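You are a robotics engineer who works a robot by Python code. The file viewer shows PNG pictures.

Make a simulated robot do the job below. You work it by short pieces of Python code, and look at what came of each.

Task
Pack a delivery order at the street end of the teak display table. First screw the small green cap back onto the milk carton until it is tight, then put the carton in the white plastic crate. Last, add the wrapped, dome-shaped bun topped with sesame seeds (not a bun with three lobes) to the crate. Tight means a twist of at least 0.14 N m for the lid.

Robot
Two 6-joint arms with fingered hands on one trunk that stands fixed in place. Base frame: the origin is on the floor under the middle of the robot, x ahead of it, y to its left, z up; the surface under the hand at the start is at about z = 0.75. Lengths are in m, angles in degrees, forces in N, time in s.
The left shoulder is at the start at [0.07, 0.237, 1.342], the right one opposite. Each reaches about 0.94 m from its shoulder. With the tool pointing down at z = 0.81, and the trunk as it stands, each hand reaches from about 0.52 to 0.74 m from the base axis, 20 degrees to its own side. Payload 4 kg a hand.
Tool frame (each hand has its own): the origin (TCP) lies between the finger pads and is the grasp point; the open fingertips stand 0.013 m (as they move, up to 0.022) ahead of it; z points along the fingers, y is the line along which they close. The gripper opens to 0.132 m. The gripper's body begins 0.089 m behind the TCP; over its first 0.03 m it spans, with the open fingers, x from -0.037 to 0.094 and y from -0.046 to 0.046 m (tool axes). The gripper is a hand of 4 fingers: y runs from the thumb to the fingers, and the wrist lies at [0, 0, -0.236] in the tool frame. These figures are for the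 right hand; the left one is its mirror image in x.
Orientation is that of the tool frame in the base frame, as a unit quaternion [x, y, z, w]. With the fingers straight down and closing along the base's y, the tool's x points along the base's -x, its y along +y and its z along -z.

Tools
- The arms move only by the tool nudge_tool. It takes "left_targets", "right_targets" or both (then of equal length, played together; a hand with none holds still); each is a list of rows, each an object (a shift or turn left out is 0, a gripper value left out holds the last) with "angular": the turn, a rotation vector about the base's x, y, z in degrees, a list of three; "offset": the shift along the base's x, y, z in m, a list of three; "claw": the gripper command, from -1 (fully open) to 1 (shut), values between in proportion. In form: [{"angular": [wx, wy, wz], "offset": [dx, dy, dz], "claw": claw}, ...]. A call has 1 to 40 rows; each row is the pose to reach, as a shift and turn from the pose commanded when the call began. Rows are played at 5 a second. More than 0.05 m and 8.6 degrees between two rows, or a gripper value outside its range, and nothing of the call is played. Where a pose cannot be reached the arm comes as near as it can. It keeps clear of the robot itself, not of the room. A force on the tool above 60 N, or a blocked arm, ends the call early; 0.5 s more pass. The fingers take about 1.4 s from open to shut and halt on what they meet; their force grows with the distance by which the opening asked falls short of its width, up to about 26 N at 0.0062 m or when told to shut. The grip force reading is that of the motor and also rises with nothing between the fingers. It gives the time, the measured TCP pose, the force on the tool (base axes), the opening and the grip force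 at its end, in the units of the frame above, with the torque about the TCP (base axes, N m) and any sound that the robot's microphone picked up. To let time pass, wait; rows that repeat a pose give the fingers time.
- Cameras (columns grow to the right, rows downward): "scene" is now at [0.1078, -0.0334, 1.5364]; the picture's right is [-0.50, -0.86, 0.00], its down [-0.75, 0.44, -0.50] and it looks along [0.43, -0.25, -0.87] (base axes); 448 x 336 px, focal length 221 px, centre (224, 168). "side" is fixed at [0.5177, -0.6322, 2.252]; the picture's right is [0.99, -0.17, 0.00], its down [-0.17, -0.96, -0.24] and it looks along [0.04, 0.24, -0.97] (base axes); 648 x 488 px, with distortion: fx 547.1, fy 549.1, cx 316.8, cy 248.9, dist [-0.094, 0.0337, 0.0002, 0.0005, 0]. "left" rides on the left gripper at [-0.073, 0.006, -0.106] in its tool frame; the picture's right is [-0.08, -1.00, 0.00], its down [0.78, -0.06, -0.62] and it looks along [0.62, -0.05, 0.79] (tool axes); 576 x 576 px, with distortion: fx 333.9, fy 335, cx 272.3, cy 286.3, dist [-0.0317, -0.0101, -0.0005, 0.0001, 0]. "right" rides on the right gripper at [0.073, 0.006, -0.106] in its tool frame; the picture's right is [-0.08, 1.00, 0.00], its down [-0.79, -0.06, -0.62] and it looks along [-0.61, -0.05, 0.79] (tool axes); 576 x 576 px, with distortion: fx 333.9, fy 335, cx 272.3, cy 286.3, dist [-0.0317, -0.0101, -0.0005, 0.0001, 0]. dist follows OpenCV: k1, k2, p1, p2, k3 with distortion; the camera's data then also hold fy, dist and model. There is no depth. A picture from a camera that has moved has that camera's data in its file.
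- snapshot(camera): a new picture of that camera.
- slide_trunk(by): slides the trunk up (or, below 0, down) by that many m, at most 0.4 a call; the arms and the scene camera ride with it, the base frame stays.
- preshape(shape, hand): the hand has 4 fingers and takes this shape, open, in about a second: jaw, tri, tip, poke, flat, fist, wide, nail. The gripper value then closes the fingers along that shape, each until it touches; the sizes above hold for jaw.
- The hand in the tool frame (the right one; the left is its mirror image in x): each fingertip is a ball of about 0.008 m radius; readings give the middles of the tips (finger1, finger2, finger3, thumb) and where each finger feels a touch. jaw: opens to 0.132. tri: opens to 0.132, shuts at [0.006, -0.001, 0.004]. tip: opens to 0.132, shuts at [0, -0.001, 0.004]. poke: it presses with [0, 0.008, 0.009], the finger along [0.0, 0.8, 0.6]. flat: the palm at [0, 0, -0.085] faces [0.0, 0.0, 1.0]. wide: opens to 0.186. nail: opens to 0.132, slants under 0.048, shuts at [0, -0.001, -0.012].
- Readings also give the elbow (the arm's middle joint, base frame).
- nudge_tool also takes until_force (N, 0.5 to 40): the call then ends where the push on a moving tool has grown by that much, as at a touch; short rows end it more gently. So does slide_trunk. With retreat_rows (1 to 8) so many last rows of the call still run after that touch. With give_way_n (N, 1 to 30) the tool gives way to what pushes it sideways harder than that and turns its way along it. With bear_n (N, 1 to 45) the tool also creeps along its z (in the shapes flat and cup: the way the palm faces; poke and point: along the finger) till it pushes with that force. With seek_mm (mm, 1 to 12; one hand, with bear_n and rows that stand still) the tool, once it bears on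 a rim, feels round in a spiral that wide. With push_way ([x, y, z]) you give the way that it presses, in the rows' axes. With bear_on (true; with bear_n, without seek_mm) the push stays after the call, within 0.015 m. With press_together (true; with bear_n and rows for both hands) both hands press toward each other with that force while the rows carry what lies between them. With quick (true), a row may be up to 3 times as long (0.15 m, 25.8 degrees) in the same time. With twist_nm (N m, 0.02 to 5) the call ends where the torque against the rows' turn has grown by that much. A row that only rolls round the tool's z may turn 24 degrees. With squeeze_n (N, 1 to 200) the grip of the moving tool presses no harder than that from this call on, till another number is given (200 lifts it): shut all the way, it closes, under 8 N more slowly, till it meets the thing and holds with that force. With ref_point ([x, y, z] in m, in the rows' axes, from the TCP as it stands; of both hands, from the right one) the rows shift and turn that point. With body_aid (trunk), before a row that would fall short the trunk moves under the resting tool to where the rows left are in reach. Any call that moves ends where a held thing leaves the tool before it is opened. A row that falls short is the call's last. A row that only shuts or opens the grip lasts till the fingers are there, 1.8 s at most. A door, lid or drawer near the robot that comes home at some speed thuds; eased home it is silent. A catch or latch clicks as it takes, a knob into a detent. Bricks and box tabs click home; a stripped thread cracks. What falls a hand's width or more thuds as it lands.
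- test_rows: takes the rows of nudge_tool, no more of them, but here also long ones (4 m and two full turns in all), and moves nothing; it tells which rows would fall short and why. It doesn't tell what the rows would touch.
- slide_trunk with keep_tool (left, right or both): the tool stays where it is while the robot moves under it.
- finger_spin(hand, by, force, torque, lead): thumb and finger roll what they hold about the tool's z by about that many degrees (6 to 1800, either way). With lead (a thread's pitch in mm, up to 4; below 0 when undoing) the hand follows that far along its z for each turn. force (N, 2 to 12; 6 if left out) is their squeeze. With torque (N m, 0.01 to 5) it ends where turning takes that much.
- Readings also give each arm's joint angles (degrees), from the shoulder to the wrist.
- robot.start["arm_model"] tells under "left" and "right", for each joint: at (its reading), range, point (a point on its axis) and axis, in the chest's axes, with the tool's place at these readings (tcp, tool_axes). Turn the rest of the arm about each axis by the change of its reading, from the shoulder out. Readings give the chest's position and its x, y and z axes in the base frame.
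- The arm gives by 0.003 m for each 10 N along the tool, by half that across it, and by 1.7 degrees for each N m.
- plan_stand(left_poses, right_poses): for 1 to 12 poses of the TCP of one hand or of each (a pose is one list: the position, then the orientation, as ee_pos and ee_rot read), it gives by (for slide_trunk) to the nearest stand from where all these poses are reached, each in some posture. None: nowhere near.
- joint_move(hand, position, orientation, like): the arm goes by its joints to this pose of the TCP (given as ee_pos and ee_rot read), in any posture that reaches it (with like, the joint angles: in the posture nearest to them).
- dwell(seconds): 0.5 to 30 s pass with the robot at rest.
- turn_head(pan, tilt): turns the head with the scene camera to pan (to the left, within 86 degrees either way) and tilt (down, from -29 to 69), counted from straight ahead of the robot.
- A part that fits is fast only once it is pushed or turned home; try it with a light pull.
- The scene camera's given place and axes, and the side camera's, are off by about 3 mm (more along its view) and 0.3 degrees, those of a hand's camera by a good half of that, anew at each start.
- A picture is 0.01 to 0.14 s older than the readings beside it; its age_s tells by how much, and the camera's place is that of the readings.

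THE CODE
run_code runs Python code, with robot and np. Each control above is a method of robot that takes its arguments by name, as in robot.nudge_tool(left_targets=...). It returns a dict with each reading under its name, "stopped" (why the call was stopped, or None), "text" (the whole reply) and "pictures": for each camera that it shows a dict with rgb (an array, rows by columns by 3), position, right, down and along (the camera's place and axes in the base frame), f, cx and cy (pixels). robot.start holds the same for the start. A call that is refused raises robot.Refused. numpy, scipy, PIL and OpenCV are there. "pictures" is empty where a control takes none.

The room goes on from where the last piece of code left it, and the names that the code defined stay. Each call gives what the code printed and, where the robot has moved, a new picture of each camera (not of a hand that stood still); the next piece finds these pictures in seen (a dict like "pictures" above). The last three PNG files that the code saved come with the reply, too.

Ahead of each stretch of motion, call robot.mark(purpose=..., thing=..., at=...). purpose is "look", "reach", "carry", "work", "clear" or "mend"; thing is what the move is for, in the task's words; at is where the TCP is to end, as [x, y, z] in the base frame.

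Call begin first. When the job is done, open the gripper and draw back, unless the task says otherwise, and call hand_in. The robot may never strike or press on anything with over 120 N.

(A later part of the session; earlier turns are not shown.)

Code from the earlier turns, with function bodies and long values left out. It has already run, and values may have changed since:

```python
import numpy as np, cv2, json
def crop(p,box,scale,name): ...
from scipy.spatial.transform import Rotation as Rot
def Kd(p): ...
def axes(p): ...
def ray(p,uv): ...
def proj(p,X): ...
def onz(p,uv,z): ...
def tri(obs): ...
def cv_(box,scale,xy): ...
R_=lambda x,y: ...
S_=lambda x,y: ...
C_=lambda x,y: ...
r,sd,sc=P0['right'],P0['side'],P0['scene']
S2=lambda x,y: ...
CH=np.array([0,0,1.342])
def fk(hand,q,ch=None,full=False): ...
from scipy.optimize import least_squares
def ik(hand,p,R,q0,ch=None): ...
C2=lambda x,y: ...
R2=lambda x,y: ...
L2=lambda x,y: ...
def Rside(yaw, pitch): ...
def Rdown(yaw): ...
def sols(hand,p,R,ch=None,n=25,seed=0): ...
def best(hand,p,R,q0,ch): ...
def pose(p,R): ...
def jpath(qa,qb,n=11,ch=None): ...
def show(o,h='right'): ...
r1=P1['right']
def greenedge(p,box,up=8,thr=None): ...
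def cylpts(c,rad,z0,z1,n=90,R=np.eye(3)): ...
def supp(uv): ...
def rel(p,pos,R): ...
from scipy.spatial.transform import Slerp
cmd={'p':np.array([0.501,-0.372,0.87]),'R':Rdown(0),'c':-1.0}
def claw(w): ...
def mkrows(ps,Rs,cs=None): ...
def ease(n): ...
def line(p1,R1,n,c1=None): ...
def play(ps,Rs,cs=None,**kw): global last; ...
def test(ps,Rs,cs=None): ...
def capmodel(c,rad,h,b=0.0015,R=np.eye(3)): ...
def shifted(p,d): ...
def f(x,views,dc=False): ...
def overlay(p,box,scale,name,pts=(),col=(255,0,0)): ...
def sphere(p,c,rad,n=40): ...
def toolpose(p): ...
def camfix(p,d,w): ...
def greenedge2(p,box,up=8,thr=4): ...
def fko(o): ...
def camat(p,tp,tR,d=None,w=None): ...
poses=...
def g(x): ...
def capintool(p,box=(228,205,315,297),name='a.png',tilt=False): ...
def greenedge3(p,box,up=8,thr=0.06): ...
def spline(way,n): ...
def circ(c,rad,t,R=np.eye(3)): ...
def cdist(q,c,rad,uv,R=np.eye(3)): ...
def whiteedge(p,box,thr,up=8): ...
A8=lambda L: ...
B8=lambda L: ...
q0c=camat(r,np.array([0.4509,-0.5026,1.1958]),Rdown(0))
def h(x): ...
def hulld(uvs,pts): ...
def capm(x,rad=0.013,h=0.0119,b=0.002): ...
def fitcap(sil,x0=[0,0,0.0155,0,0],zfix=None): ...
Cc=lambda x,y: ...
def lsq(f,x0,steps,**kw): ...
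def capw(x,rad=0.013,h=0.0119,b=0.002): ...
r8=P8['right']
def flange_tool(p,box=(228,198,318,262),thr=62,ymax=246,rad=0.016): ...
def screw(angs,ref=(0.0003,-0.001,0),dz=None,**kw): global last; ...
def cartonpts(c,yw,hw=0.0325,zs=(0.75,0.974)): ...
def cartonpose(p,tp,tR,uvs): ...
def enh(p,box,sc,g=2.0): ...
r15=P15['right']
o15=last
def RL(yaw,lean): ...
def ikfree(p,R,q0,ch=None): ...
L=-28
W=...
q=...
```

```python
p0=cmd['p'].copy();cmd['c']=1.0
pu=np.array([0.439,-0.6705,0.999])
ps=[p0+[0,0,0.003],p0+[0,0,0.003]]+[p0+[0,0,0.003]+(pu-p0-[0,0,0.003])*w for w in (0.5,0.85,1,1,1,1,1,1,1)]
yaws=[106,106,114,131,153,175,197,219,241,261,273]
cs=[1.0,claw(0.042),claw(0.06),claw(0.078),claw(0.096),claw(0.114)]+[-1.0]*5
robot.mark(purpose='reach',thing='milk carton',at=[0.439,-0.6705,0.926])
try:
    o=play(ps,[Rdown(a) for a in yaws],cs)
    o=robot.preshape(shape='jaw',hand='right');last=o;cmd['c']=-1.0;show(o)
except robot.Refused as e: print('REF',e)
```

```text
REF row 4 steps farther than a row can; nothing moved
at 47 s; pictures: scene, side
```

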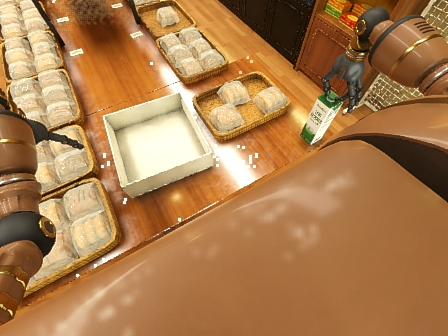

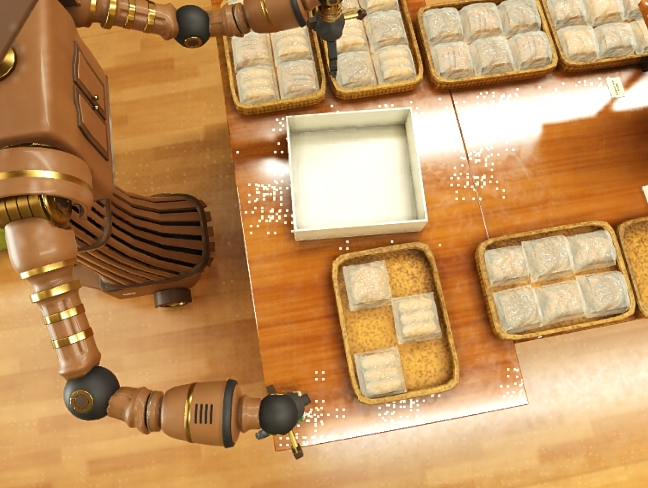

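```python
ps=[p0+[0,0,0.003],p0+[0,0,0.003],p0+[0,0,0.009]]+[pu]*8
yaws=[106,106,111,119,139,162,185,208,231,254,273]
robot.mark(purpose='reach',thing='milk carton',at=[0.439,-0.6705,0.926])
try:
    o=play(ps,[Rdown(a) for a in yaws],cs)
    o=robot.preshape(shape='jaw',hand='right');last=o;cmd['c']=-1.0;show(o)
except robot.Refused as e: print('REF',e)
```

```text
clock: 50.7
right_ee_pos: [0.4396, -0.6709, 0.9977]
right_ee_rot: [0.688, 0.725, 0.003, -0.003]
right_force: [-0.3, 0.1, 1.1]
right_torque: [0.03, 0.04, 0.02]
right_finger_gap: 0.1318
right_grip_force: 0.1
right_shape: tip
right_fingertips: [[0.0228, 0.1025, -0.0119], [0.0006, 0.0738, 0.0055], [-0.0227, 0.0995, -0.0105], [0.0009, -0.076, 0.0035]]
right_joint angles: [3.8, 72.9, 0.0, 78.8, 72.9, -90.5, -13.6]
right_elbow: [0.1071, -0.5772, 1.2398]
right joints allow a turn about the tool's z of: [180.0, -150.0]
trunk travel left (down, up): [-0.825, 0.115]
chest position: [0.0006, -0.0004, 1.3423]
stopped: None | clock 51.6
   ee_pos [0.4395, -0.6709, 0.9975]
   ee_rot [0.69, 0.723, 0.002, -0.002]
   force [-0.2, -0.4, 0.1]
   torque [-0.02, 0.01, 0.01]
   finger_gap 0.1318
   grip_force 0.1
   fingertips [[0.0237, 0.0755, 0.0049], [0.0006, 0.0738, 0.0055], [-0.0224, 0.0765, 0.0054], [0.0009, -0.076, 0.0035]]
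   joint angles [3.9, 72.9, 0.0, 78.8, 72.9, -90.5, -13.4]
   chest [0.0007, -0.0004, 1.3423]
at 52 s; pictures: scene, right, side
```

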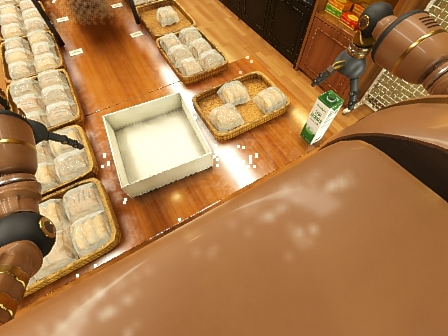

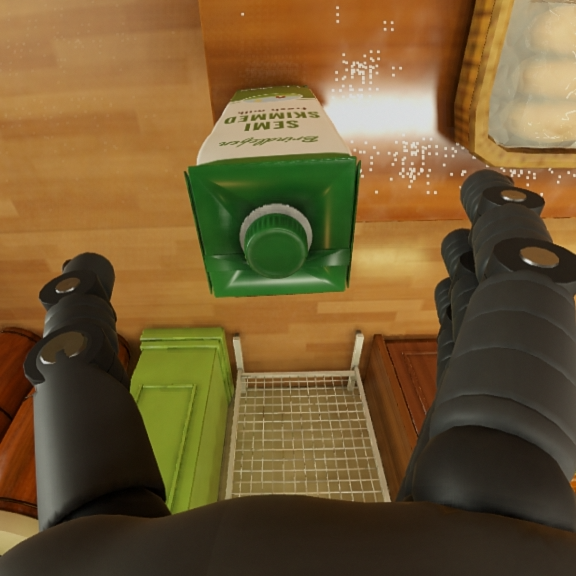

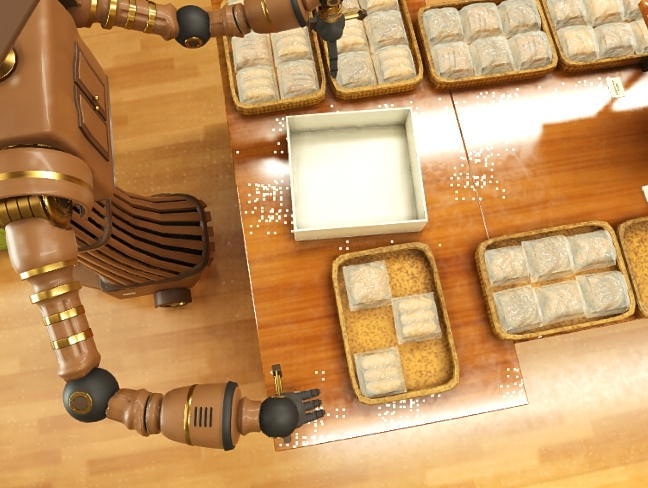

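```python
P16=dict(seen);r16=P16['right'];o16=last
def anchor(o,p=None):
    pf,Rf=fko(o);Ps=[pf,np.array(o['right_ee_pos'])];Rs=[Rf,Rot.from_quat(o['right_ee_rot']).as_matrix()]
    if p is not None:
        a,b=toolpose(p);Ps.append(a);Rs.append(b)
    return np.mean(Ps,0),Rot.from_matrix(Rs).mean().as_matrix()
tp,tR=anchor(o16,r16);print(tp,Rot.from_matrix(tR@cmd['R'].T).as_rotvec(degrees=True))
cmd['p'],cmd['R']=tp,tR
cartonpose(r16,tp,tR,[(189,168),(357,157),(345,290),(216,296)])
W2=[([0.44,-0.670,0.926],RL(273,L))]+W[3:11]
test([w[0] for w in W2],[w[1] for w in W2])
```

```text
[ 0.4392 -0.6706  0.9971] [ 0.377  -0.0901 -0.3278]
[[ 0.4065 -0.6398]
 [ 0.4716 -0.6376]
 [ 0.4735 -0.7024]
 [ 0.4085 -0.7042]]
yaw 1.9109639454827596 len 0.06513195228408407
every row is in reach
right fingertips at the last pose, as now bent (base frame): [[0.69, 0.032, 0.907], [0.703, 0.047, 0.917], [0.714, 0.065, 0.928], [0.821, -0.045, 0.919]]
at 52 s; pictures: scene, side
```

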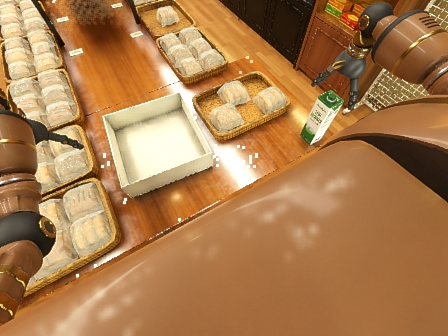

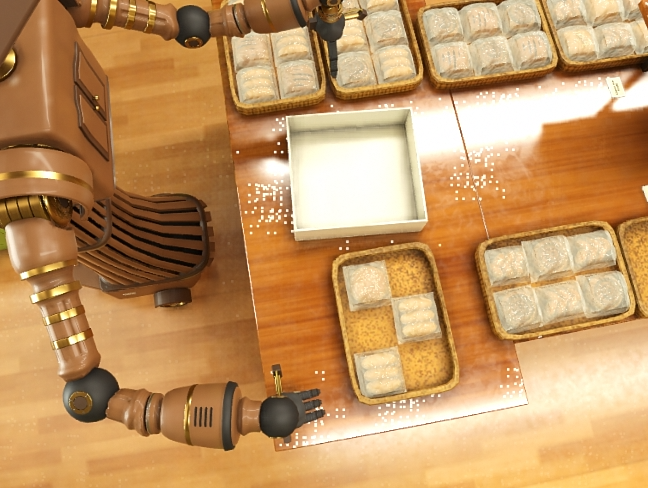

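```python
pg=np.array([0.4408,-0.669,0.926]);Rg=RL(272,L)
ps,Rs,cs=line(pg,Rg,7,claw(0.092))
robot.mark(purpose='reach',thing='milk carton',at=[float(a) for a in pg])
o=play(ps+[pg],Rs+[Rg],cs+[1.0],squeeze_n=24)
```

```text
clock: 55.5
right_ee_pos: [0.4402, -0.6688, 0.9264]
right_ee_rot: [0.674, 0.698, -0.167, 0.173]
right_force: [0.6, 0.0, -0.5]
right_torque: [0.03, -0.12, 0.0]
right_finger_gap: 0.0615
right_grip_force: 23.9
right_shape: jaw
right_fingertips: [[0.0228, 0.039, 0.0049], [-0.0001, 0.0397, 0.0051], [-0.0229, 0.0388, 0.0052], [0.0005, -0.0411, 0.0026]]
right_touch: [[0.0229, 0.0332, 0.0051], [0.0003, 0.0326, 0.0057], [-0.022, 0.0329, 0.0041], [-0.0003, -0.0343, 0.0033]]
right_joint angles: [-2.4, 59.2, 0.0, 92.6, 31.3, -89.1, 0.7]
right_elbow: [0.0921, -0.543, 1.1579]
right joints allow a turn about the tool's z of: [170.0, -170.0]
trunk travel left (down, up): [-0.825, 0.115]
chest position: [0.0011, -0.0007, 1.3422]
at 56 s; pictures: scene, right, side
```

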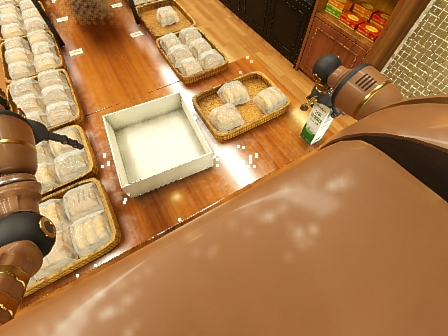

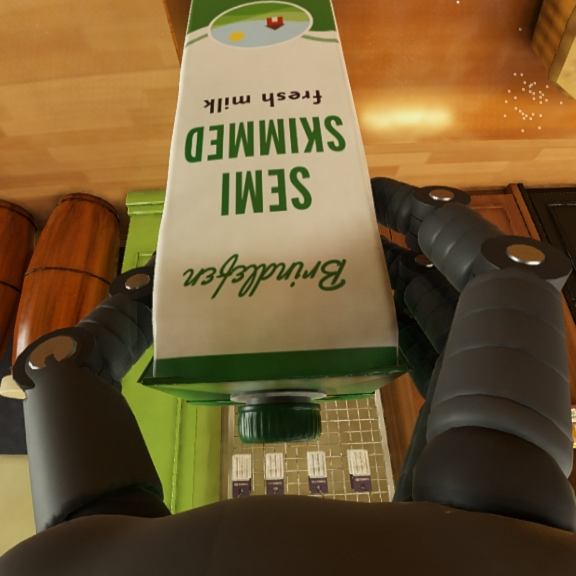

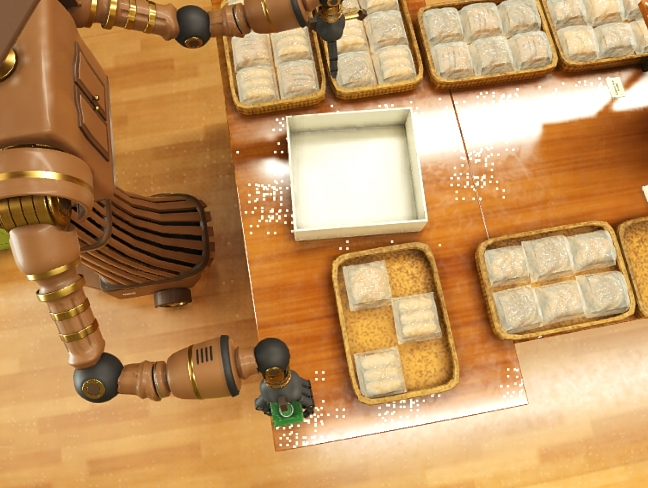

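```python
P17=dict(seen)
way=[[0.444,-0.666,0.96],[0.48,-0.62,1.018],[0.57,-0.52,1.056],[0.675,-0.36,1.068],[0.74,-0.19,1.066],[0.758,-0.06,1.035],[0.76,-0.008,0.985],[0.76,-0.002,0.955]]
n=27
ps,t=spline(way,n)
yw=272+140*np.interp(t,[0,0.03,0.1,0.9,0.97,1],[0,0,0.05,0.965,1,1])
Rs=[RL(a,L) for a in yw]
print(np.c_[np.array(ps),yw]);print(np.abs(np.diff(yw)).max(),np.linalg.norm(np.diff(ps,axis=0),axis=1).max())
tr=robot.test_rows(right_targets=mkrows(ps,Rs))['text'];print(tr)
if tr.startswith('every row') and np.abs(np.diff(yw)).max()<8.5:
    robot.mark(purpose='carry',thing='milk carton',at=[0.76,-0.002,0.928])
    o=play(ps,Rs,[1.0]*n)
```

```text
[[  0.4414  -0.6687   0.9383 272.    ]
 [  0.4431  -0.6671   0.9548 272.3176]
 [  0.4479  -0.6611   0.9736 274.7339]
 [  0.4574  -0.6485   0.9928 277.5983]
 [  0.4721  -0.6297   1.0107 281.9913]
 [  0.4909  -0.6073   1.0263 287.808 ]
 [  0.5127  -0.5831   1.0387 294.1372]
 [  0.5368  -0.5572   1.0479 300.9105]
 [  0.5622  -0.5291   1.0544 308.0597]
 [  0.5876  -0.4983   1.0592 315.5164]
 [  0.6122  -0.4649   1.0628 323.2123]
 [  0.6357  -0.4293   1.0653 331.0791]
 [  0.6578  -0.3919   1.067  339.0483]
 [  0.6784  -0.3533   1.0682 347.0517]
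 [  0.6971  -0.3141   1.069  355.0209]
 [  0.7136  -0.2746   1.0692 362.8877]
 [  0.7274  -0.2352   1.0684 370.5836]
 [  0.7384  -0.1964   1.0664 378.0403]
 [  0.7465  -0.1587   1.0631 385.1895]
 [  0.7521  -0.1229   1.0572 391.9628]
 [  0.7558  -0.0899   1.048  398.292 ]
 [  0.758   -0.0602   1.0351 404.1087]
 [  0.7592  -0.0351   1.0191 408.0812]
 [  0.7598  -0.0172   1.0013 410.0863]
 [  0.76    -0.0074   0.9833 411.7777]
 [  0.76    -0.0036   0.9672 412.    ]
 [  0.76    -0.002    0.955  412.    ]]
8.003402682517901 0.04371866833424144
every row is in reach
right fingertips at the last pose, as now bent (base frame): [[0.718, 0.008, 0.94], [0.731, 0.024, 0.951], [0.744, 0.039, 0.961], [0.793, -0.026, 0.953]]
clock: 62.0
right_ee_pos: [0.7603, -0.0037, 0.956]
right_ee_rot: [-0.425, 0.873, 0.105, 0.216]
right_force: [0.2, -0.6, -10.9]
right_torque: [0.04, 0.02, 0.03]
right_finger_gap: 0.0612
right_grip_force: 23.9
right_shape: jaw
right_fingertips: [[0.0228, 0.039, 0.0049], [0.0006, 0.0396, 0.006], [-0.0229, 0.0388, 0.0052], [0.0005, -0.0411, 0.0026]]
right_touch: [[0.0227, 0.0331, 0.0061], [-0.0002, 0.0328, 0.0049], [-0.0213, 0.0334, 0.005], [0.0003, -0.0347, 0.0029]]
right_joint angles: [49.3, -14.2, 0.0, 49.5, 9.4, -78.9, -132.9]
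right_elbow: [0.3547, -0.1495, 1.1396]
right joints allow a turn about the tool's z of: [300.0, -40.0]
trunk travel left (down, up): [-0.825, 0.115]
chest position: [0.0018, -0.0003, 1.3428]
at 62 s; pictures: scene, right, side
```

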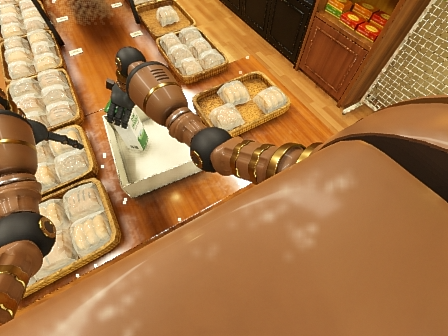

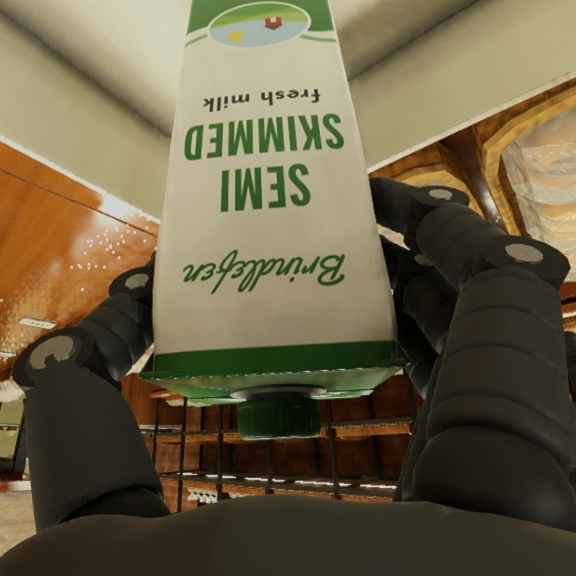

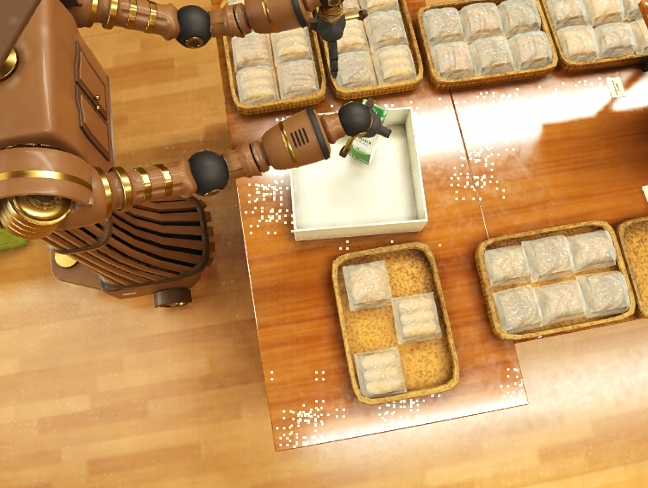

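```python
zs=[0.950,0.945,0.940,0.936,0.933,0.931,0.929,0.927,0.925,0.923,0.921]
robot.mark(purpose='carry',thing='milk carton',at=[0.76,-0.002,0.93])
o=play([np.array([0.76,-0.002,z]) for z in zs],[cmd['R']]*len(zs),[1.0]*len(zs),until_force=9)
print(anchor(o)[0])
```

```text
!!! stopped, cmd not updated
clock: 64.5
right_ee_pos: [0.7601, -0.0013, 0.9339]
right_ee_rot: [-0.424, 0.873, 0.106, 0.215]
right_force: [0.3, -0.2, -6.7]
right_torque: [-0.02, 0.02, 0.05]
right_finger_gap: 0.0612
right_grip_force: 24.1
right_shape: jaw
right_fingertips: [[0.0228, 0.039, 0.0049], [0.0003, 0.0379, 0.006], [-0.0229, 0.0388, 0.0052], [0.0005, -0.0411, 0.0026]]
right_touch: [[0.0233, 0.0331, 0.0062], [0.0, 0.0327, 0.0051], [-0.022, 0.033, 0.0047], [-0.0002, -0.035, 0.003]]
right_joint angles: [49.1, -13.9, 0.0, 46.1, 9.9, -75.4, -133.7]
right_elbow: [0.3542, -0.1517, 1.1356]
right joints allow a turn about the tool's z of: [300.0, -30.0]
trunk travel left (down, up): [-0.825, 0.115]
chest position: [0.0019, 0.0007, 1.3428]
stopped in row 10 (right hand): the force on the tool changed by as much as was asked; the commanded pose now lies on the row's line, as far along as the tool got
[ 0.7603 -0.0008  0.9345]
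at 64 s; pictures: scene, right, side
```

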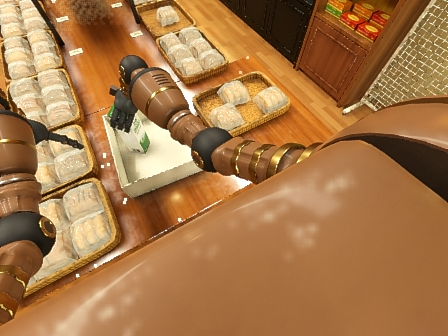

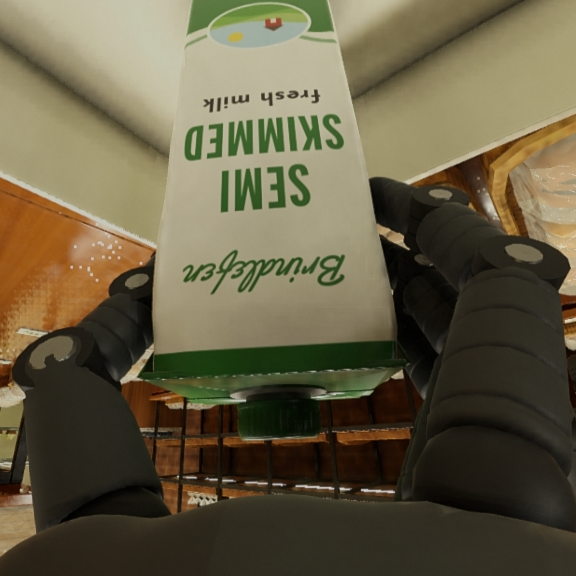

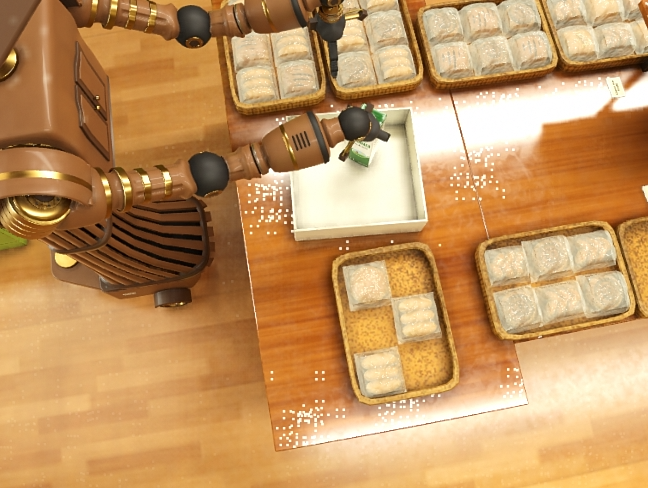

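```python
o18=last
S3=lambda x,y:cv_((325,235),11,(x,y)); R3=lambda x,y:cv_((295,180),8,(x,y)); Q1=lambda x,y:cv_((130,280),4,(x,y))
q1=camat(r1,*poses[0]);q8=camat(r8,np.array([0.4373,-0.6686,0.99]),Rdown(55))
# side-camera bias from the cap and the neck
print('side bias',S_(259,286)-proj(sd,[0.5,-0.3696,0.760])[0],S_(221,757)-proj(sd,[0.4384,-0.669,0.984])[0])
sdc=dict(sd);sdc['cx']=sd['cx']-0.2;sdc['cy']=sd['cy']+1.5
print('A',tri([(sdc,S3(192,352)),(q0c,R3(710,235))]))
print('D',tri([(sdc,S3(283,842)),(q0c,R3(128,285))]))
print('B',tri([(sdc,S3(655,275)),(q0c,R3(615,772))]))
print('rim inner corner',tri([(sdc,S3(222,268)),(q0c,R3(803,325)),(q1,Q1(925,318))]),tri([(sdc,S3(150,340)),(q0c,R3(752,228)),(q1,Q1(862,250))]))
print('seed',tri([(q0c,R3(460,455)),(q1,Q1(656,375))]))
crop(r8,(190,330,340,460),7,'a.png')
r13b=r15;crop(r15,(0,250,130,420),6,'b.png')
crop(sc,(195,90,260,150),15,'c.png')
```

```text
side bias [0.1367 2.2091] [-0.1093  2.2501]
A (array([ 0.6421, -0.3268,  0.7659]), [array([-0.2, -0.3]), array([-0.6,  0.1])])
D (array([ 0.6417, -0.4532,  0.7711]), [array([-0. , -0.3]), array([-0.5, -0. ])])
B (array([ 0.7559, -0.3401,  0.8053]), [array([0.4, 1.2]), array([ 2. , -0.2])])
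rim inner corner (array([ 0.6508, -0.3125,  0.7943]), [array([-0.3, -0.5]), array([0. , 0.5]), array([-1.9, -0.6])]) (array([ 0.6294, -0.3266,  0.7933]), [array([-0.5, -0.7]), array([-0.5,  1.1]), array([-1.8, -1.2])])
seed (array([ 0.6917, -0.3725,  0.7718]), [array([2.8, 1.1]), array([-5.1, -2.4])])
at 64 s; pictures: a.png, b.png, c.png
```

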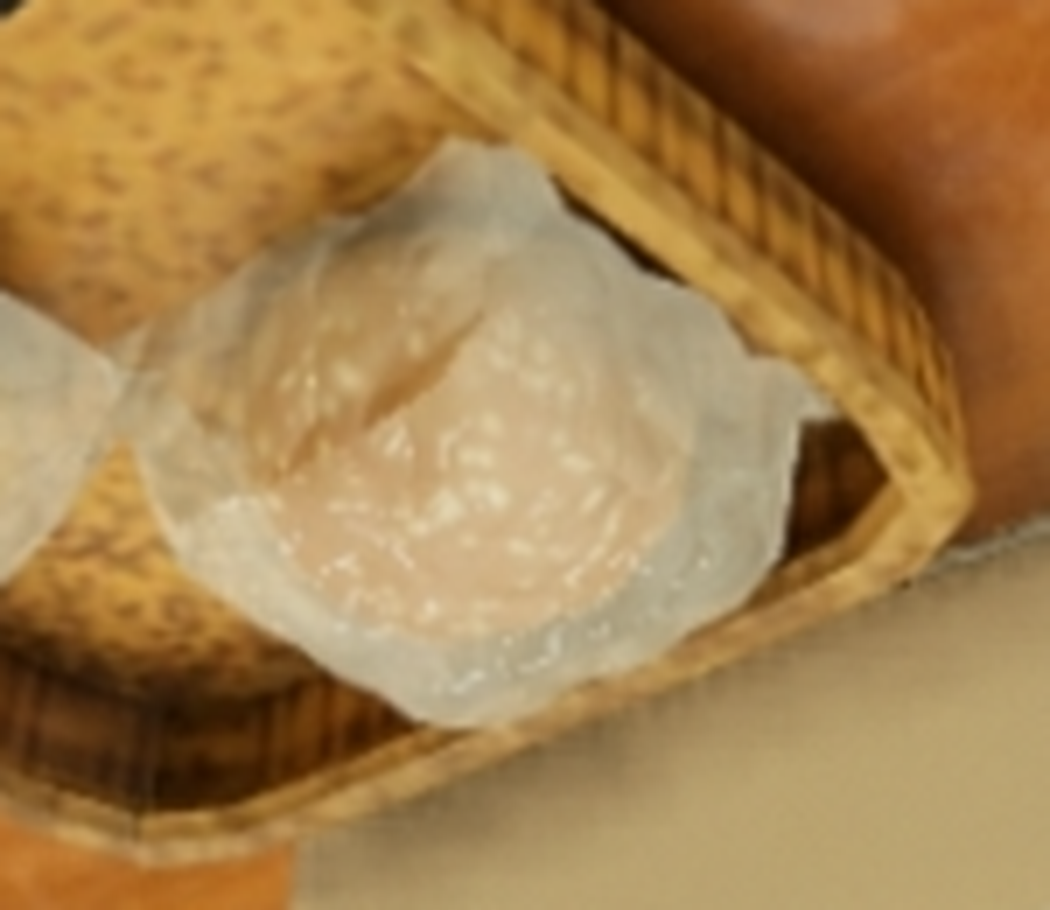

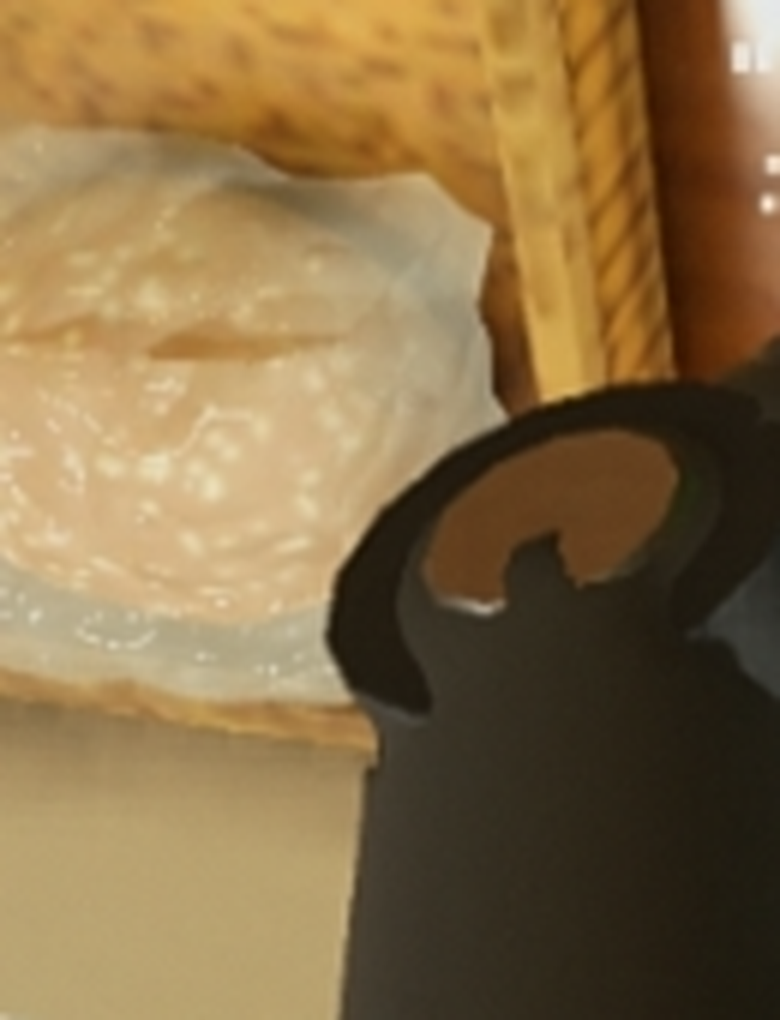

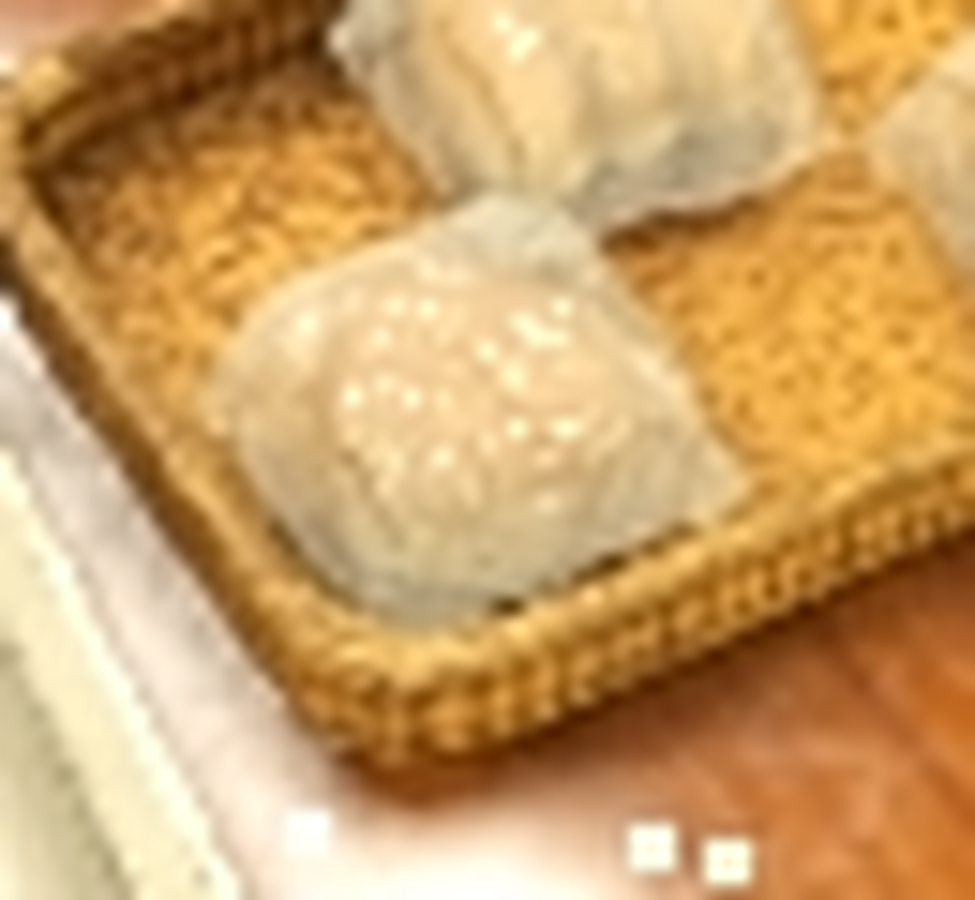

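```python
Q8=lambda x,y:cv_((190,330),7,(x,y)); C3=lambda x,y:cv_((195,90),15,(x,y))
scc=dict(sc);d=np.array(C_(381,523))-proj(sc,[0.5,-0.3696,0.757])[0];print(d);scc['cx']+=d[0];scc['cy']+=d[1]
sils=[(q1,[Q1(*p) for p in [(240,100),(272,252),(298,330),(315,420),(335,525),(400,640),(465,690),(600,690),(740,668),(797,628),(808,540),(822,430),(835,255),(850,100)]]),
(q0c,[R3(*p) for p in [(125,290),(185,258),(470,243),(640,228),(710,237),(700,330),(690,520),(665,660),(650,725),(600,772),(250,792),(195,765),(135,715),(128,500)]]),
(q8,[Q8(*p) for p in [(455,138),(520,148),(560,195),(700,290),(790,365),(835,415),(785,540),(750,600),(640,670),(480,728),(420,718),(300,645),(185,570),(135,440),(115,380),(140,325),(330,218)]]),
(sdc,[S3(*p) for p in [(192,352),(655,275),(690,430),(735,690),(738,765),(283,842),(240,620)]]),
(scc,[C3(*p) for p in [(490,195),(560,205),(600,250),(690,390),(750,485),(400,690),(350,595),(270,510),(205,385),(260,305),(380,240)]])]
from scipy.spatial import Delaunay
gx,gy,gz=np.arange(0.62,0.79,0.002),np.arange(-0.47,-0.31,0.002),np.arange(0.758,0.86,0.005)
G=np.stack(np.meshgrid(gx,gy,gz,indexing='ij'),-1).reshape(-1,3);ok=np.ones(len(G),bool)
for q,pts_ in sils: ok&=Delaunay(np.array(pts_)).find_simplex(proj(q,G))>=0
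O=G[ok]
for z in gz:
    s_=O[np.abs(O[:,2]-z)<1e-4]
    if len(s_):
        m=s_[np.abs(s_[:,0]-0.704)<0.003];k=s_[np.abs(s_[:,1]+0.39)<0.003]
        print(round(z,3),'x',k[:,0].min().round(3) if len(k) else None,k[:,0].max().round(3) if len(k) else None,'y',m[:,1].min().round(3) if len(m) else None,m[:,1].max().round(3) if len(m) else None)
print('rim',[onz(q0c,R3(*p),0.794) for p in [(803,325),(765,600),(720,900)]],[onz(q1,Q1(*p),0.794) for p in [(925,318),(905,520),(880,730)]])
```

```text
[-0.4124 -0.7352]
0.758 x 0.65 0.762 y -0.444 -0.33
0.763 x 0.646 0.762 y -0.448 -0.328
0.768 x 0.642 0.76 y -0.452 -0.33
0.773 x 0.642 0.76 y -0.452 -0.33
0.778 x 0.642 0.758 y -0.452 -0.332
0.783 x 0.642 0.758 y -0.45 -0.332
0.788 x 0.64 0.758 y -0.448 -0.334
0.793 x 0.64 0.756 y -0.448 -0.334
0.798 x 0.64 0.756 y -0.446 -0.336
0.803 x 0.64 0.754 y -0.444 -0.336
0.808 x 0.64 0.752 y -0.44 -0.338
0.813 x 0.638 0.748 y -0.438 -0.338
0.818 x 0.638 0.742 y -0.434 -0.34
0.823 x 0.638 0.738 y -0.432 -0.342
0.828 x 0.638 0.734 y -0.428 -0.35
0.833 x 0.638 0.726 y -0.424 -0.358
0.838 x 0.636 0.716 y -0.418 -0.364
0.843 x 0.636 0.706 y -0.412 -0.372
0.848 x 0.636 0.696 y None None
0.853 x 0.636 0.684 y None None
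0.858 x 0.644 0.674 y None None
rim [array([ 0.6501, -0.3126,  0.794 ]), array([ 0.7186, -0.3112,  0.794 ]), array([ 0.8059, -0.3102,  0.794 ])] [array([ 0.6521, -0.3108,  0.794 ]), array([ 0.7285, -0.3089,  0.794 ]), array([ 0.8427, -0.307 ,  0.794 ])]
at 64 s; pictures: none, as the robot has not moved
```

```python
cmd['p']=np.array([0.76,-0.002,0.9338]);Rc_=cmd['R'].copy();cmd['c']=1.0
pd=np.array([0.76,-0.002,0.9312])
robot.mark(purpose='clear',thing='milk carton',at=[0.712,-0.064,0.98])
ps=[pd,pd]+[pd+np.array([-0.048,-0.062,0.05])*w for w in (0.12,0.38,0.7,1.0)]
cs=[1.0,claw(0.098),claw(0.11)]+[claw(0.124)]*3
print(robot.test_rows(right_targets=mkrows(ps,[Rc_]*6))['text'])
o=play(ps,[Rc_]*6,cs)
if o['stopped'] is None:
    ps,t=spline([[0.702,-0.15,0.98],[0.70,-0.29,0.94],[0.70,-0.375,0.895],[0.70,-0.392,0.862]],13)
    sl=Slerp([0,1],Rot.from_matrix([Rc_,RL(0,-13)]));Rs=list(sl(np.clip(t,0,1)).as_matrix())
    tr=robot.test_rows(right_targets=mkrows(ps,Rs))['text'];print(tr)
    if tr.startswith('every row'):
        robot.mark(purpose='reach',thing='wrapped dome-shaped sesame bun',at=[0.70,-0.392,0.79])
        o=play(ps,Rs,[claw(0.124)]*13)
```

```text
every row is in reach
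right fingertips at the last pose, as now bent (base frame): [[0.67, -0.054, 0.964], [0.684, -0.038, 0.974], [0.696, -0.023, 0.985], [0.745, -0.088, 0.977]]
clock: 68.0
right_ee_pos: [0.7124, -0.0646, 0.9792]
right_ee_rot: [-0.425, 0.873, 0.105, 0.217]
right_force: [-0.1, 0.6, -0.6]
right_torque: [0.01, 0.02, -0.02]
right_finger_gap: 0.1246
right_grip_force: 0.0
right_shape: jaw
right_fingertips: [[0.0232, 0.0696, 0.0056], [-0.0004, 0.0696, 0.0052], [-0.0229, 0.0698, 0.0053], [0.0005, -0.0717, 0.0046]]
right_joint angles: [38.9, -10.1, 0.0, 73.3, 12.1, -93.0, -134.2]
right_elbow: [0.3135, -0.174, 1.0856]
right joints allow a turn about the tool's z of: [300.0, -30.0]
trunk travel left (down, up): [-0.825, 0.115]
chest position: [0.0011, 0.0, 1.3424]
every row is in reach
right fingertips at the last pose, as now bent (base frame): [[0.679, -0.322, 0.849], [0.701, -0.322, 0.855], [0.723, -0.322, 0.86], [0.701, -0.464, 0.856]]
clock: 71.0
right_ee_pos: [0.7012, -0.3916, 0.8606]
right_ee_rot: [-0.002, 0.994, 0.0, 0.113]
right_force: [0.1, -0.6, -1.2]
right_torque: [0.01, 0.01, 0.04]
right_finger_gap: 0.1246
right_grip_force: 0.0
right_shape: jaw
right_fingertips: [[0.0232, 0.0696, 0.0056], [-0.0004, 0.0696, 0.0052], [-0.0229, 0.0698, 0.0053], [0.0005, -0.0717, 0.0046]]
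right_joint angles: [38.4, 15.6, 0.0, 55.7, 14.1, -82.2, -98.9]
right_elbow: [0.3094, -0.335, 1.0937]
right joints allow a turn about the tool's z of: [270.0, -70.0]
trunk travel left (down, up): [-0.825, 0.115]
chest position: [0.0009, -0.0004, 1.3424]
at 71 s; pictures: scene, right, side
```

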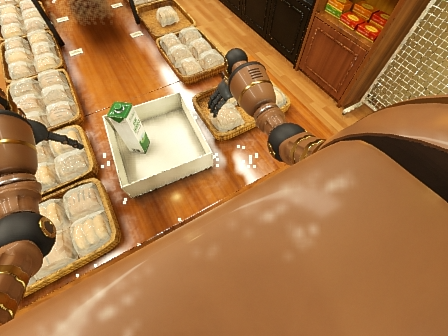

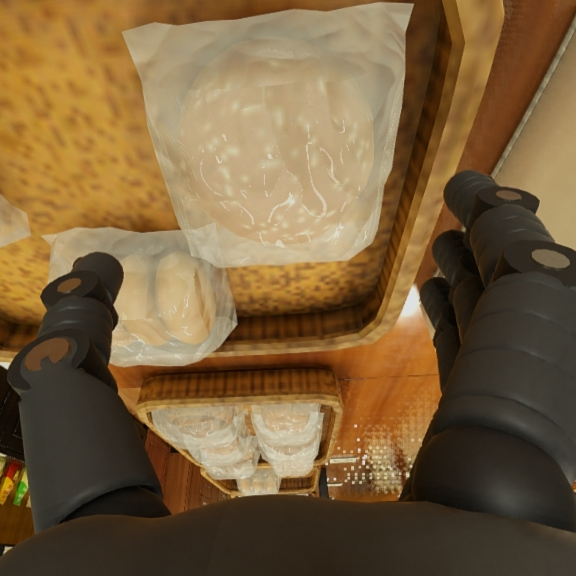

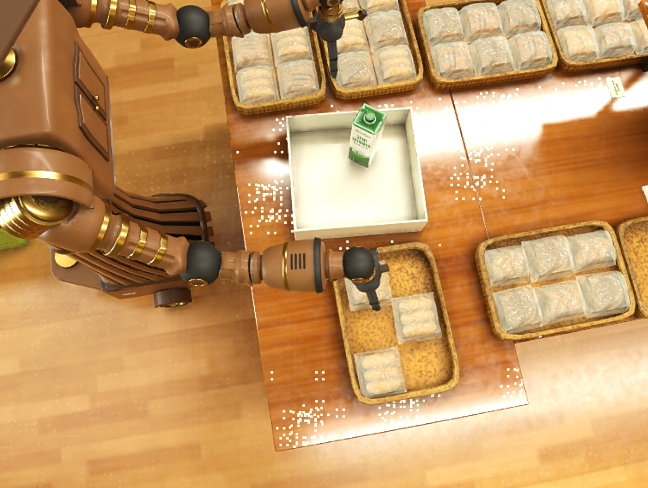

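```python
P19=dict(seen);r19=P19['right'];o19=last
tp,tR=anchor(o19,r19);print(tp,cmd['p']);q19=camat(r19,tp,tR)
print('A',tri([(q19,(413,3)),(q0c,R3(710,235))]),'D',tri([(q19,(122,32)),(q0c,R3(128,285))]))
print('rim',tri([(q19,(463,44)),(q0c,R3(803,325)),(q1,Q1(925,318))]),[onz(q19,u,0.794) for u in [(463,44),(440,130),(410,220)]])
print('inner floor edge',[onz(q19,u,0.758) for u in [(437,40),(420,130),(395,230)]])
pts=[];Rb=RL(0,-13)
for z in (0.785,):
    for f in np.array(o19['right_fingertips']):
        pts.append(sphere(q19,np.array([0.70,-0.392,z])+Rb@f,0.009))
overlay(r19,(80,0,520,330),2.4,'a.png',np.vstack(pts))
W3=[([0.70,-0.392,0.787],Rb),([0.70,-0.39,0.85],Rb),([0.70,-0.33,0.915],Rb),([0.69,-0.2,0.92],Rb),([0.69,-0.14,0.89],Rb),([0.69,-0.135,0.785],Rb)]
test([w[0] for w in W3],[w[1] for w in W3])
```

```text
[ 0.7005 -0.3922  0.8606] [ 0.7   -0.392  0.862]
A (array([ 0.6407, -0.3267,  0.7684]), [array([0.5, 0. ]), array([-0.1, -0. ])]) D (array([ 0.6402, -0.4526,  0.7743]), [array([-0.,  0.]), array([ 0., -0.])])
rim (array([ 0.6498, -0.3124,  0.7952]), [array([1.5, 0.1]), array([0.4, 0.1]), array([-1.4, -0.6])]) [array([ 0.65  , -0.3124,  0.794 ]), array([ 0.6857, -0.3114,  0.794 ]), array([ 0.7404, -0.3126,  0.794 ])]
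inner floor edge [array([ 0.6582, -0.3083,  0.758 ]), array([ 0.7037, -0.3054,  0.758 ]), array([ 0.781 , -0.3043,  0.758 ])]
every row is in reach
right fingertips at the last pose, as now bent (base frame): [[0.669, -0.065, 0.772], [0.691, -0.065, 0.778], [0.713, -0.065, 0.783], [0.691, -0.207, 0.779]]
at 71 s; pictures: scene, side, a.png
```

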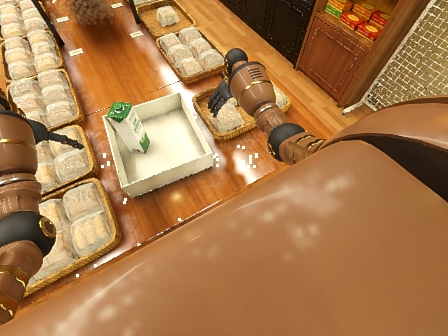

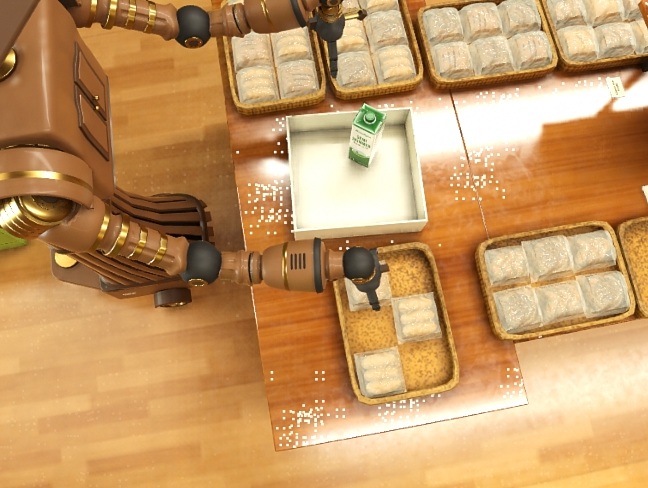

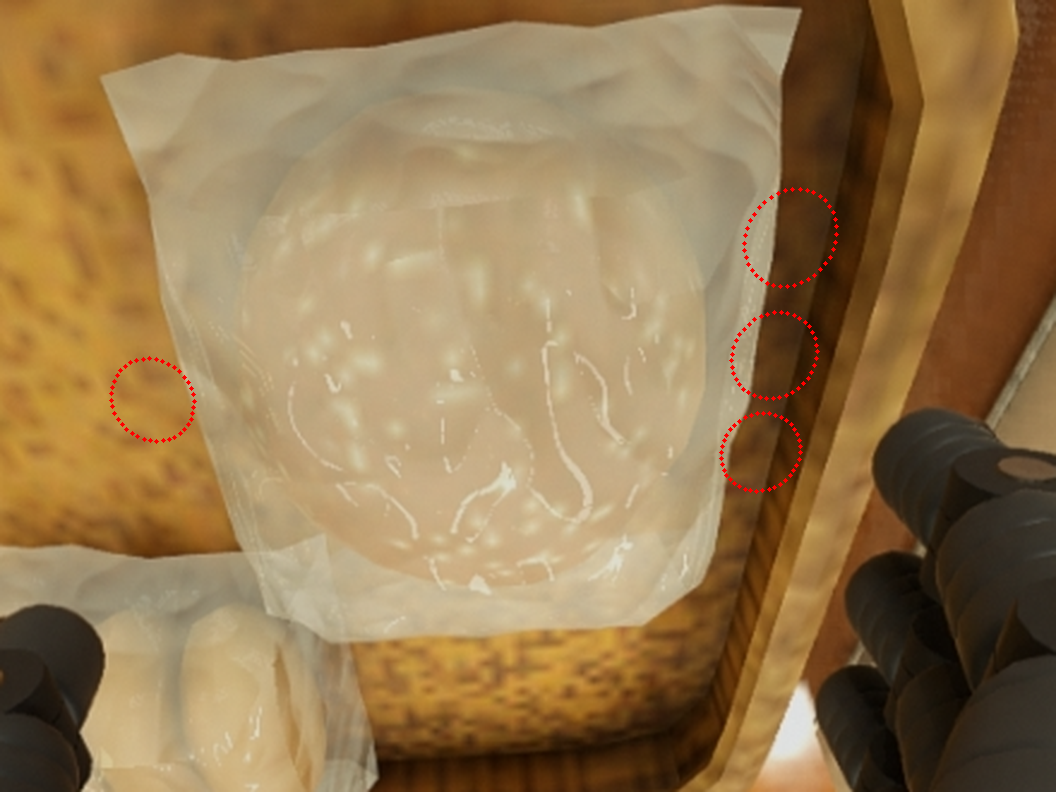

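```python
pg=np.array([0.70,-0.3915,0.791])
ps,Rs,cs=line(pg,Rb,8,claw(0.124))
robot.mark(purpose='reach',thing='wrapped dome-shaped sesame bun',at=[float(a) for a in pg])
o=play(ps,Rs,cs,until_force=4)
if o['stopped'] is None:
    o=play([pg],[Rb],[1.0],squeeze_n=7)
```

```text
clock: 74.2
right_ee_pos: [0.6987, -0.3913, 0.7907]
right_ee_rot: [-0.002, 0.994, 0.0, 0.113]
right_force: [0.1, 0.9, -0.3]
right_torque: [-0.01, -0.02, 0.02]
right_finger_gap: 0.1246
right_grip_force: 0.0
right_shape: jaw
right_fingertips: [[0.0232, 0.0696, 0.0056], [-0.0004, 0.0696, 0.0052], [-0.0229, 0.0698, 0.0053], [0.0005, -0.0717, 0.0046]]
right_joint angles: [40.2, 14.1, 0.0, 41.0, 13.3, -69.3, -101.5]
right_elbow: [0.3168, -0.3268, 1.096]
right joints allow a turn about the tool's z of: [270.0, -70.0]
trunk travel left (down, up): [-0.825, 0.115]
chest position: [0.001, -0.0003, 1.3424]
clock: 75.1
right_ee_pos: [0.6985, -0.3915, 0.791]
right_ee_rot: [-0.002, 0.993, -0.001, 0.114]
right_force: [0.0, -0.1, 0.6]
right_mean force: [-0.14, 0.16, -0.06]
right_torque: [-0.06, 0.0, -0.02]
right_finger_gap: 0.1177
right_grip_force: 7.3
right_shape: jaw
right_fingertips: [[0.0231, 0.0656, 0.0056], [0.0002, 0.0643, 0.0055], [-0.0229, 0.0644, 0.0054], [-0.0012, -0.0701, 0.0039]]
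right_touch: [-, [0.0008, 0.0578, 0.0056], [-0.0225, 0.0579, 0.0088], [-0.001, -0.0615, 0.0042]]
right_joint angles: [40.2, 14.1, 0.0, 41.1, 13.2, -69.4, -101.5]
right_elbow: [0.3168, -0.3268, 1.096]
right joints allow a turn about the tool's z of: [270.0, -70.0]
trunk travel left (down, up): [-0.825, 0.115]
chest position: [0.0007, -0.0002, 1.3424]
at 75 s; pictures: scene, right, side
```

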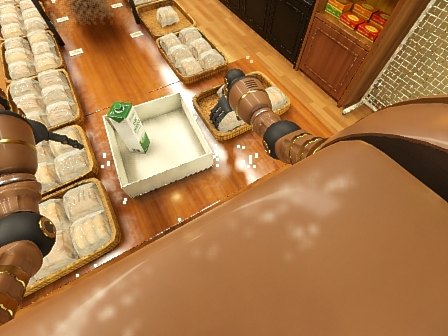

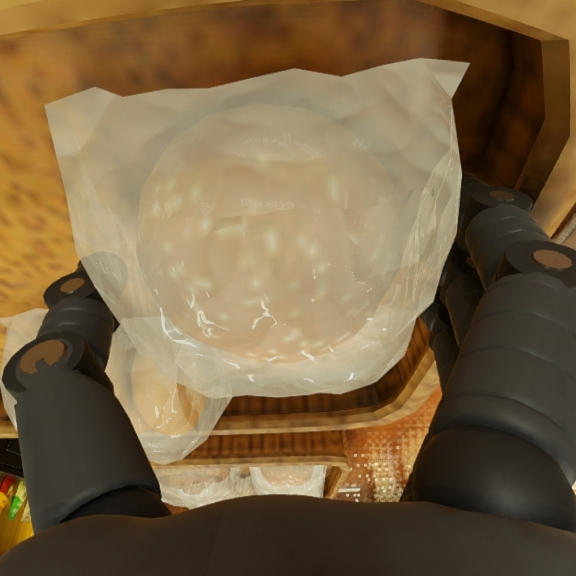

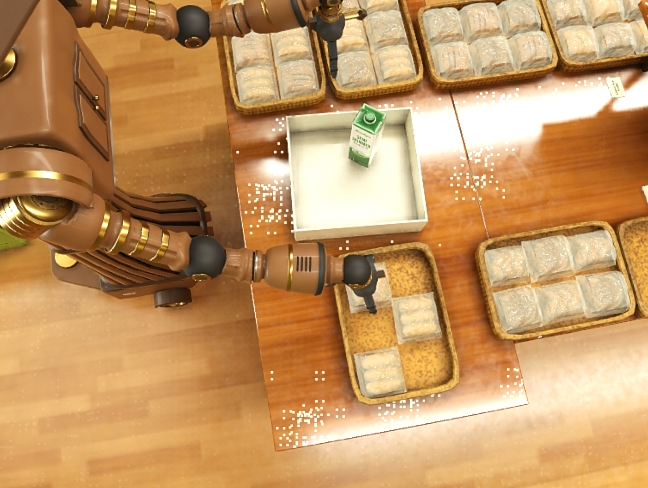

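```python
P20=dict(seen)
robot.mark(purpose='carry',thing='wrapped dome-shaped sesame bun',at=[0.685,-0.137,0.793])
ps=[pg+[0,0,z] for z in (0.005,0.016,0.032,0.05)]
o=play(ps,[Rb]*4,[1.0]*4)
```

```text
clock: 76.4
right_ee_pos: [0.7001, -0.3898, 0.839]
right_ee_rot: [-0.002, 0.994, 0.0, 0.113]
right_force: [-0.2, -1.1, -0.4]
right_torque: [0.02, -0.01, 0.03]
right_finger_gap: 0.1154
right_grip_force: 7.0
right_shape: jaw
right_fingertips: [[0.0226, 0.0646, 0.0063], [0.0004, 0.0641, 0.0063], [-0.0228, 0.0626, 0.0058], [0.0003, -0.0681, 0.0035]]
right_touch: [[0.0228, 0.0579, 0.0054], [0.0001, 0.0571, 0.0061], [-0.0221, 0.0564, 0.0087], [0.0, -0.0596, 0.0041]]
right_joint angles: [38.3, 15.0, 0.0, 52.4, 13.8, -78.7, -99.5]
right_elbow: [0.3098, -0.3286, 1.0942]
right joints allow a turn about the tool's z of: [270.0, -70.0]
trunk travel left (down, up): [-0.825, 0.115]
chest position: [0.001, -0.0002, 1.3423]
at 76 s; pictures: scene, right, side
```

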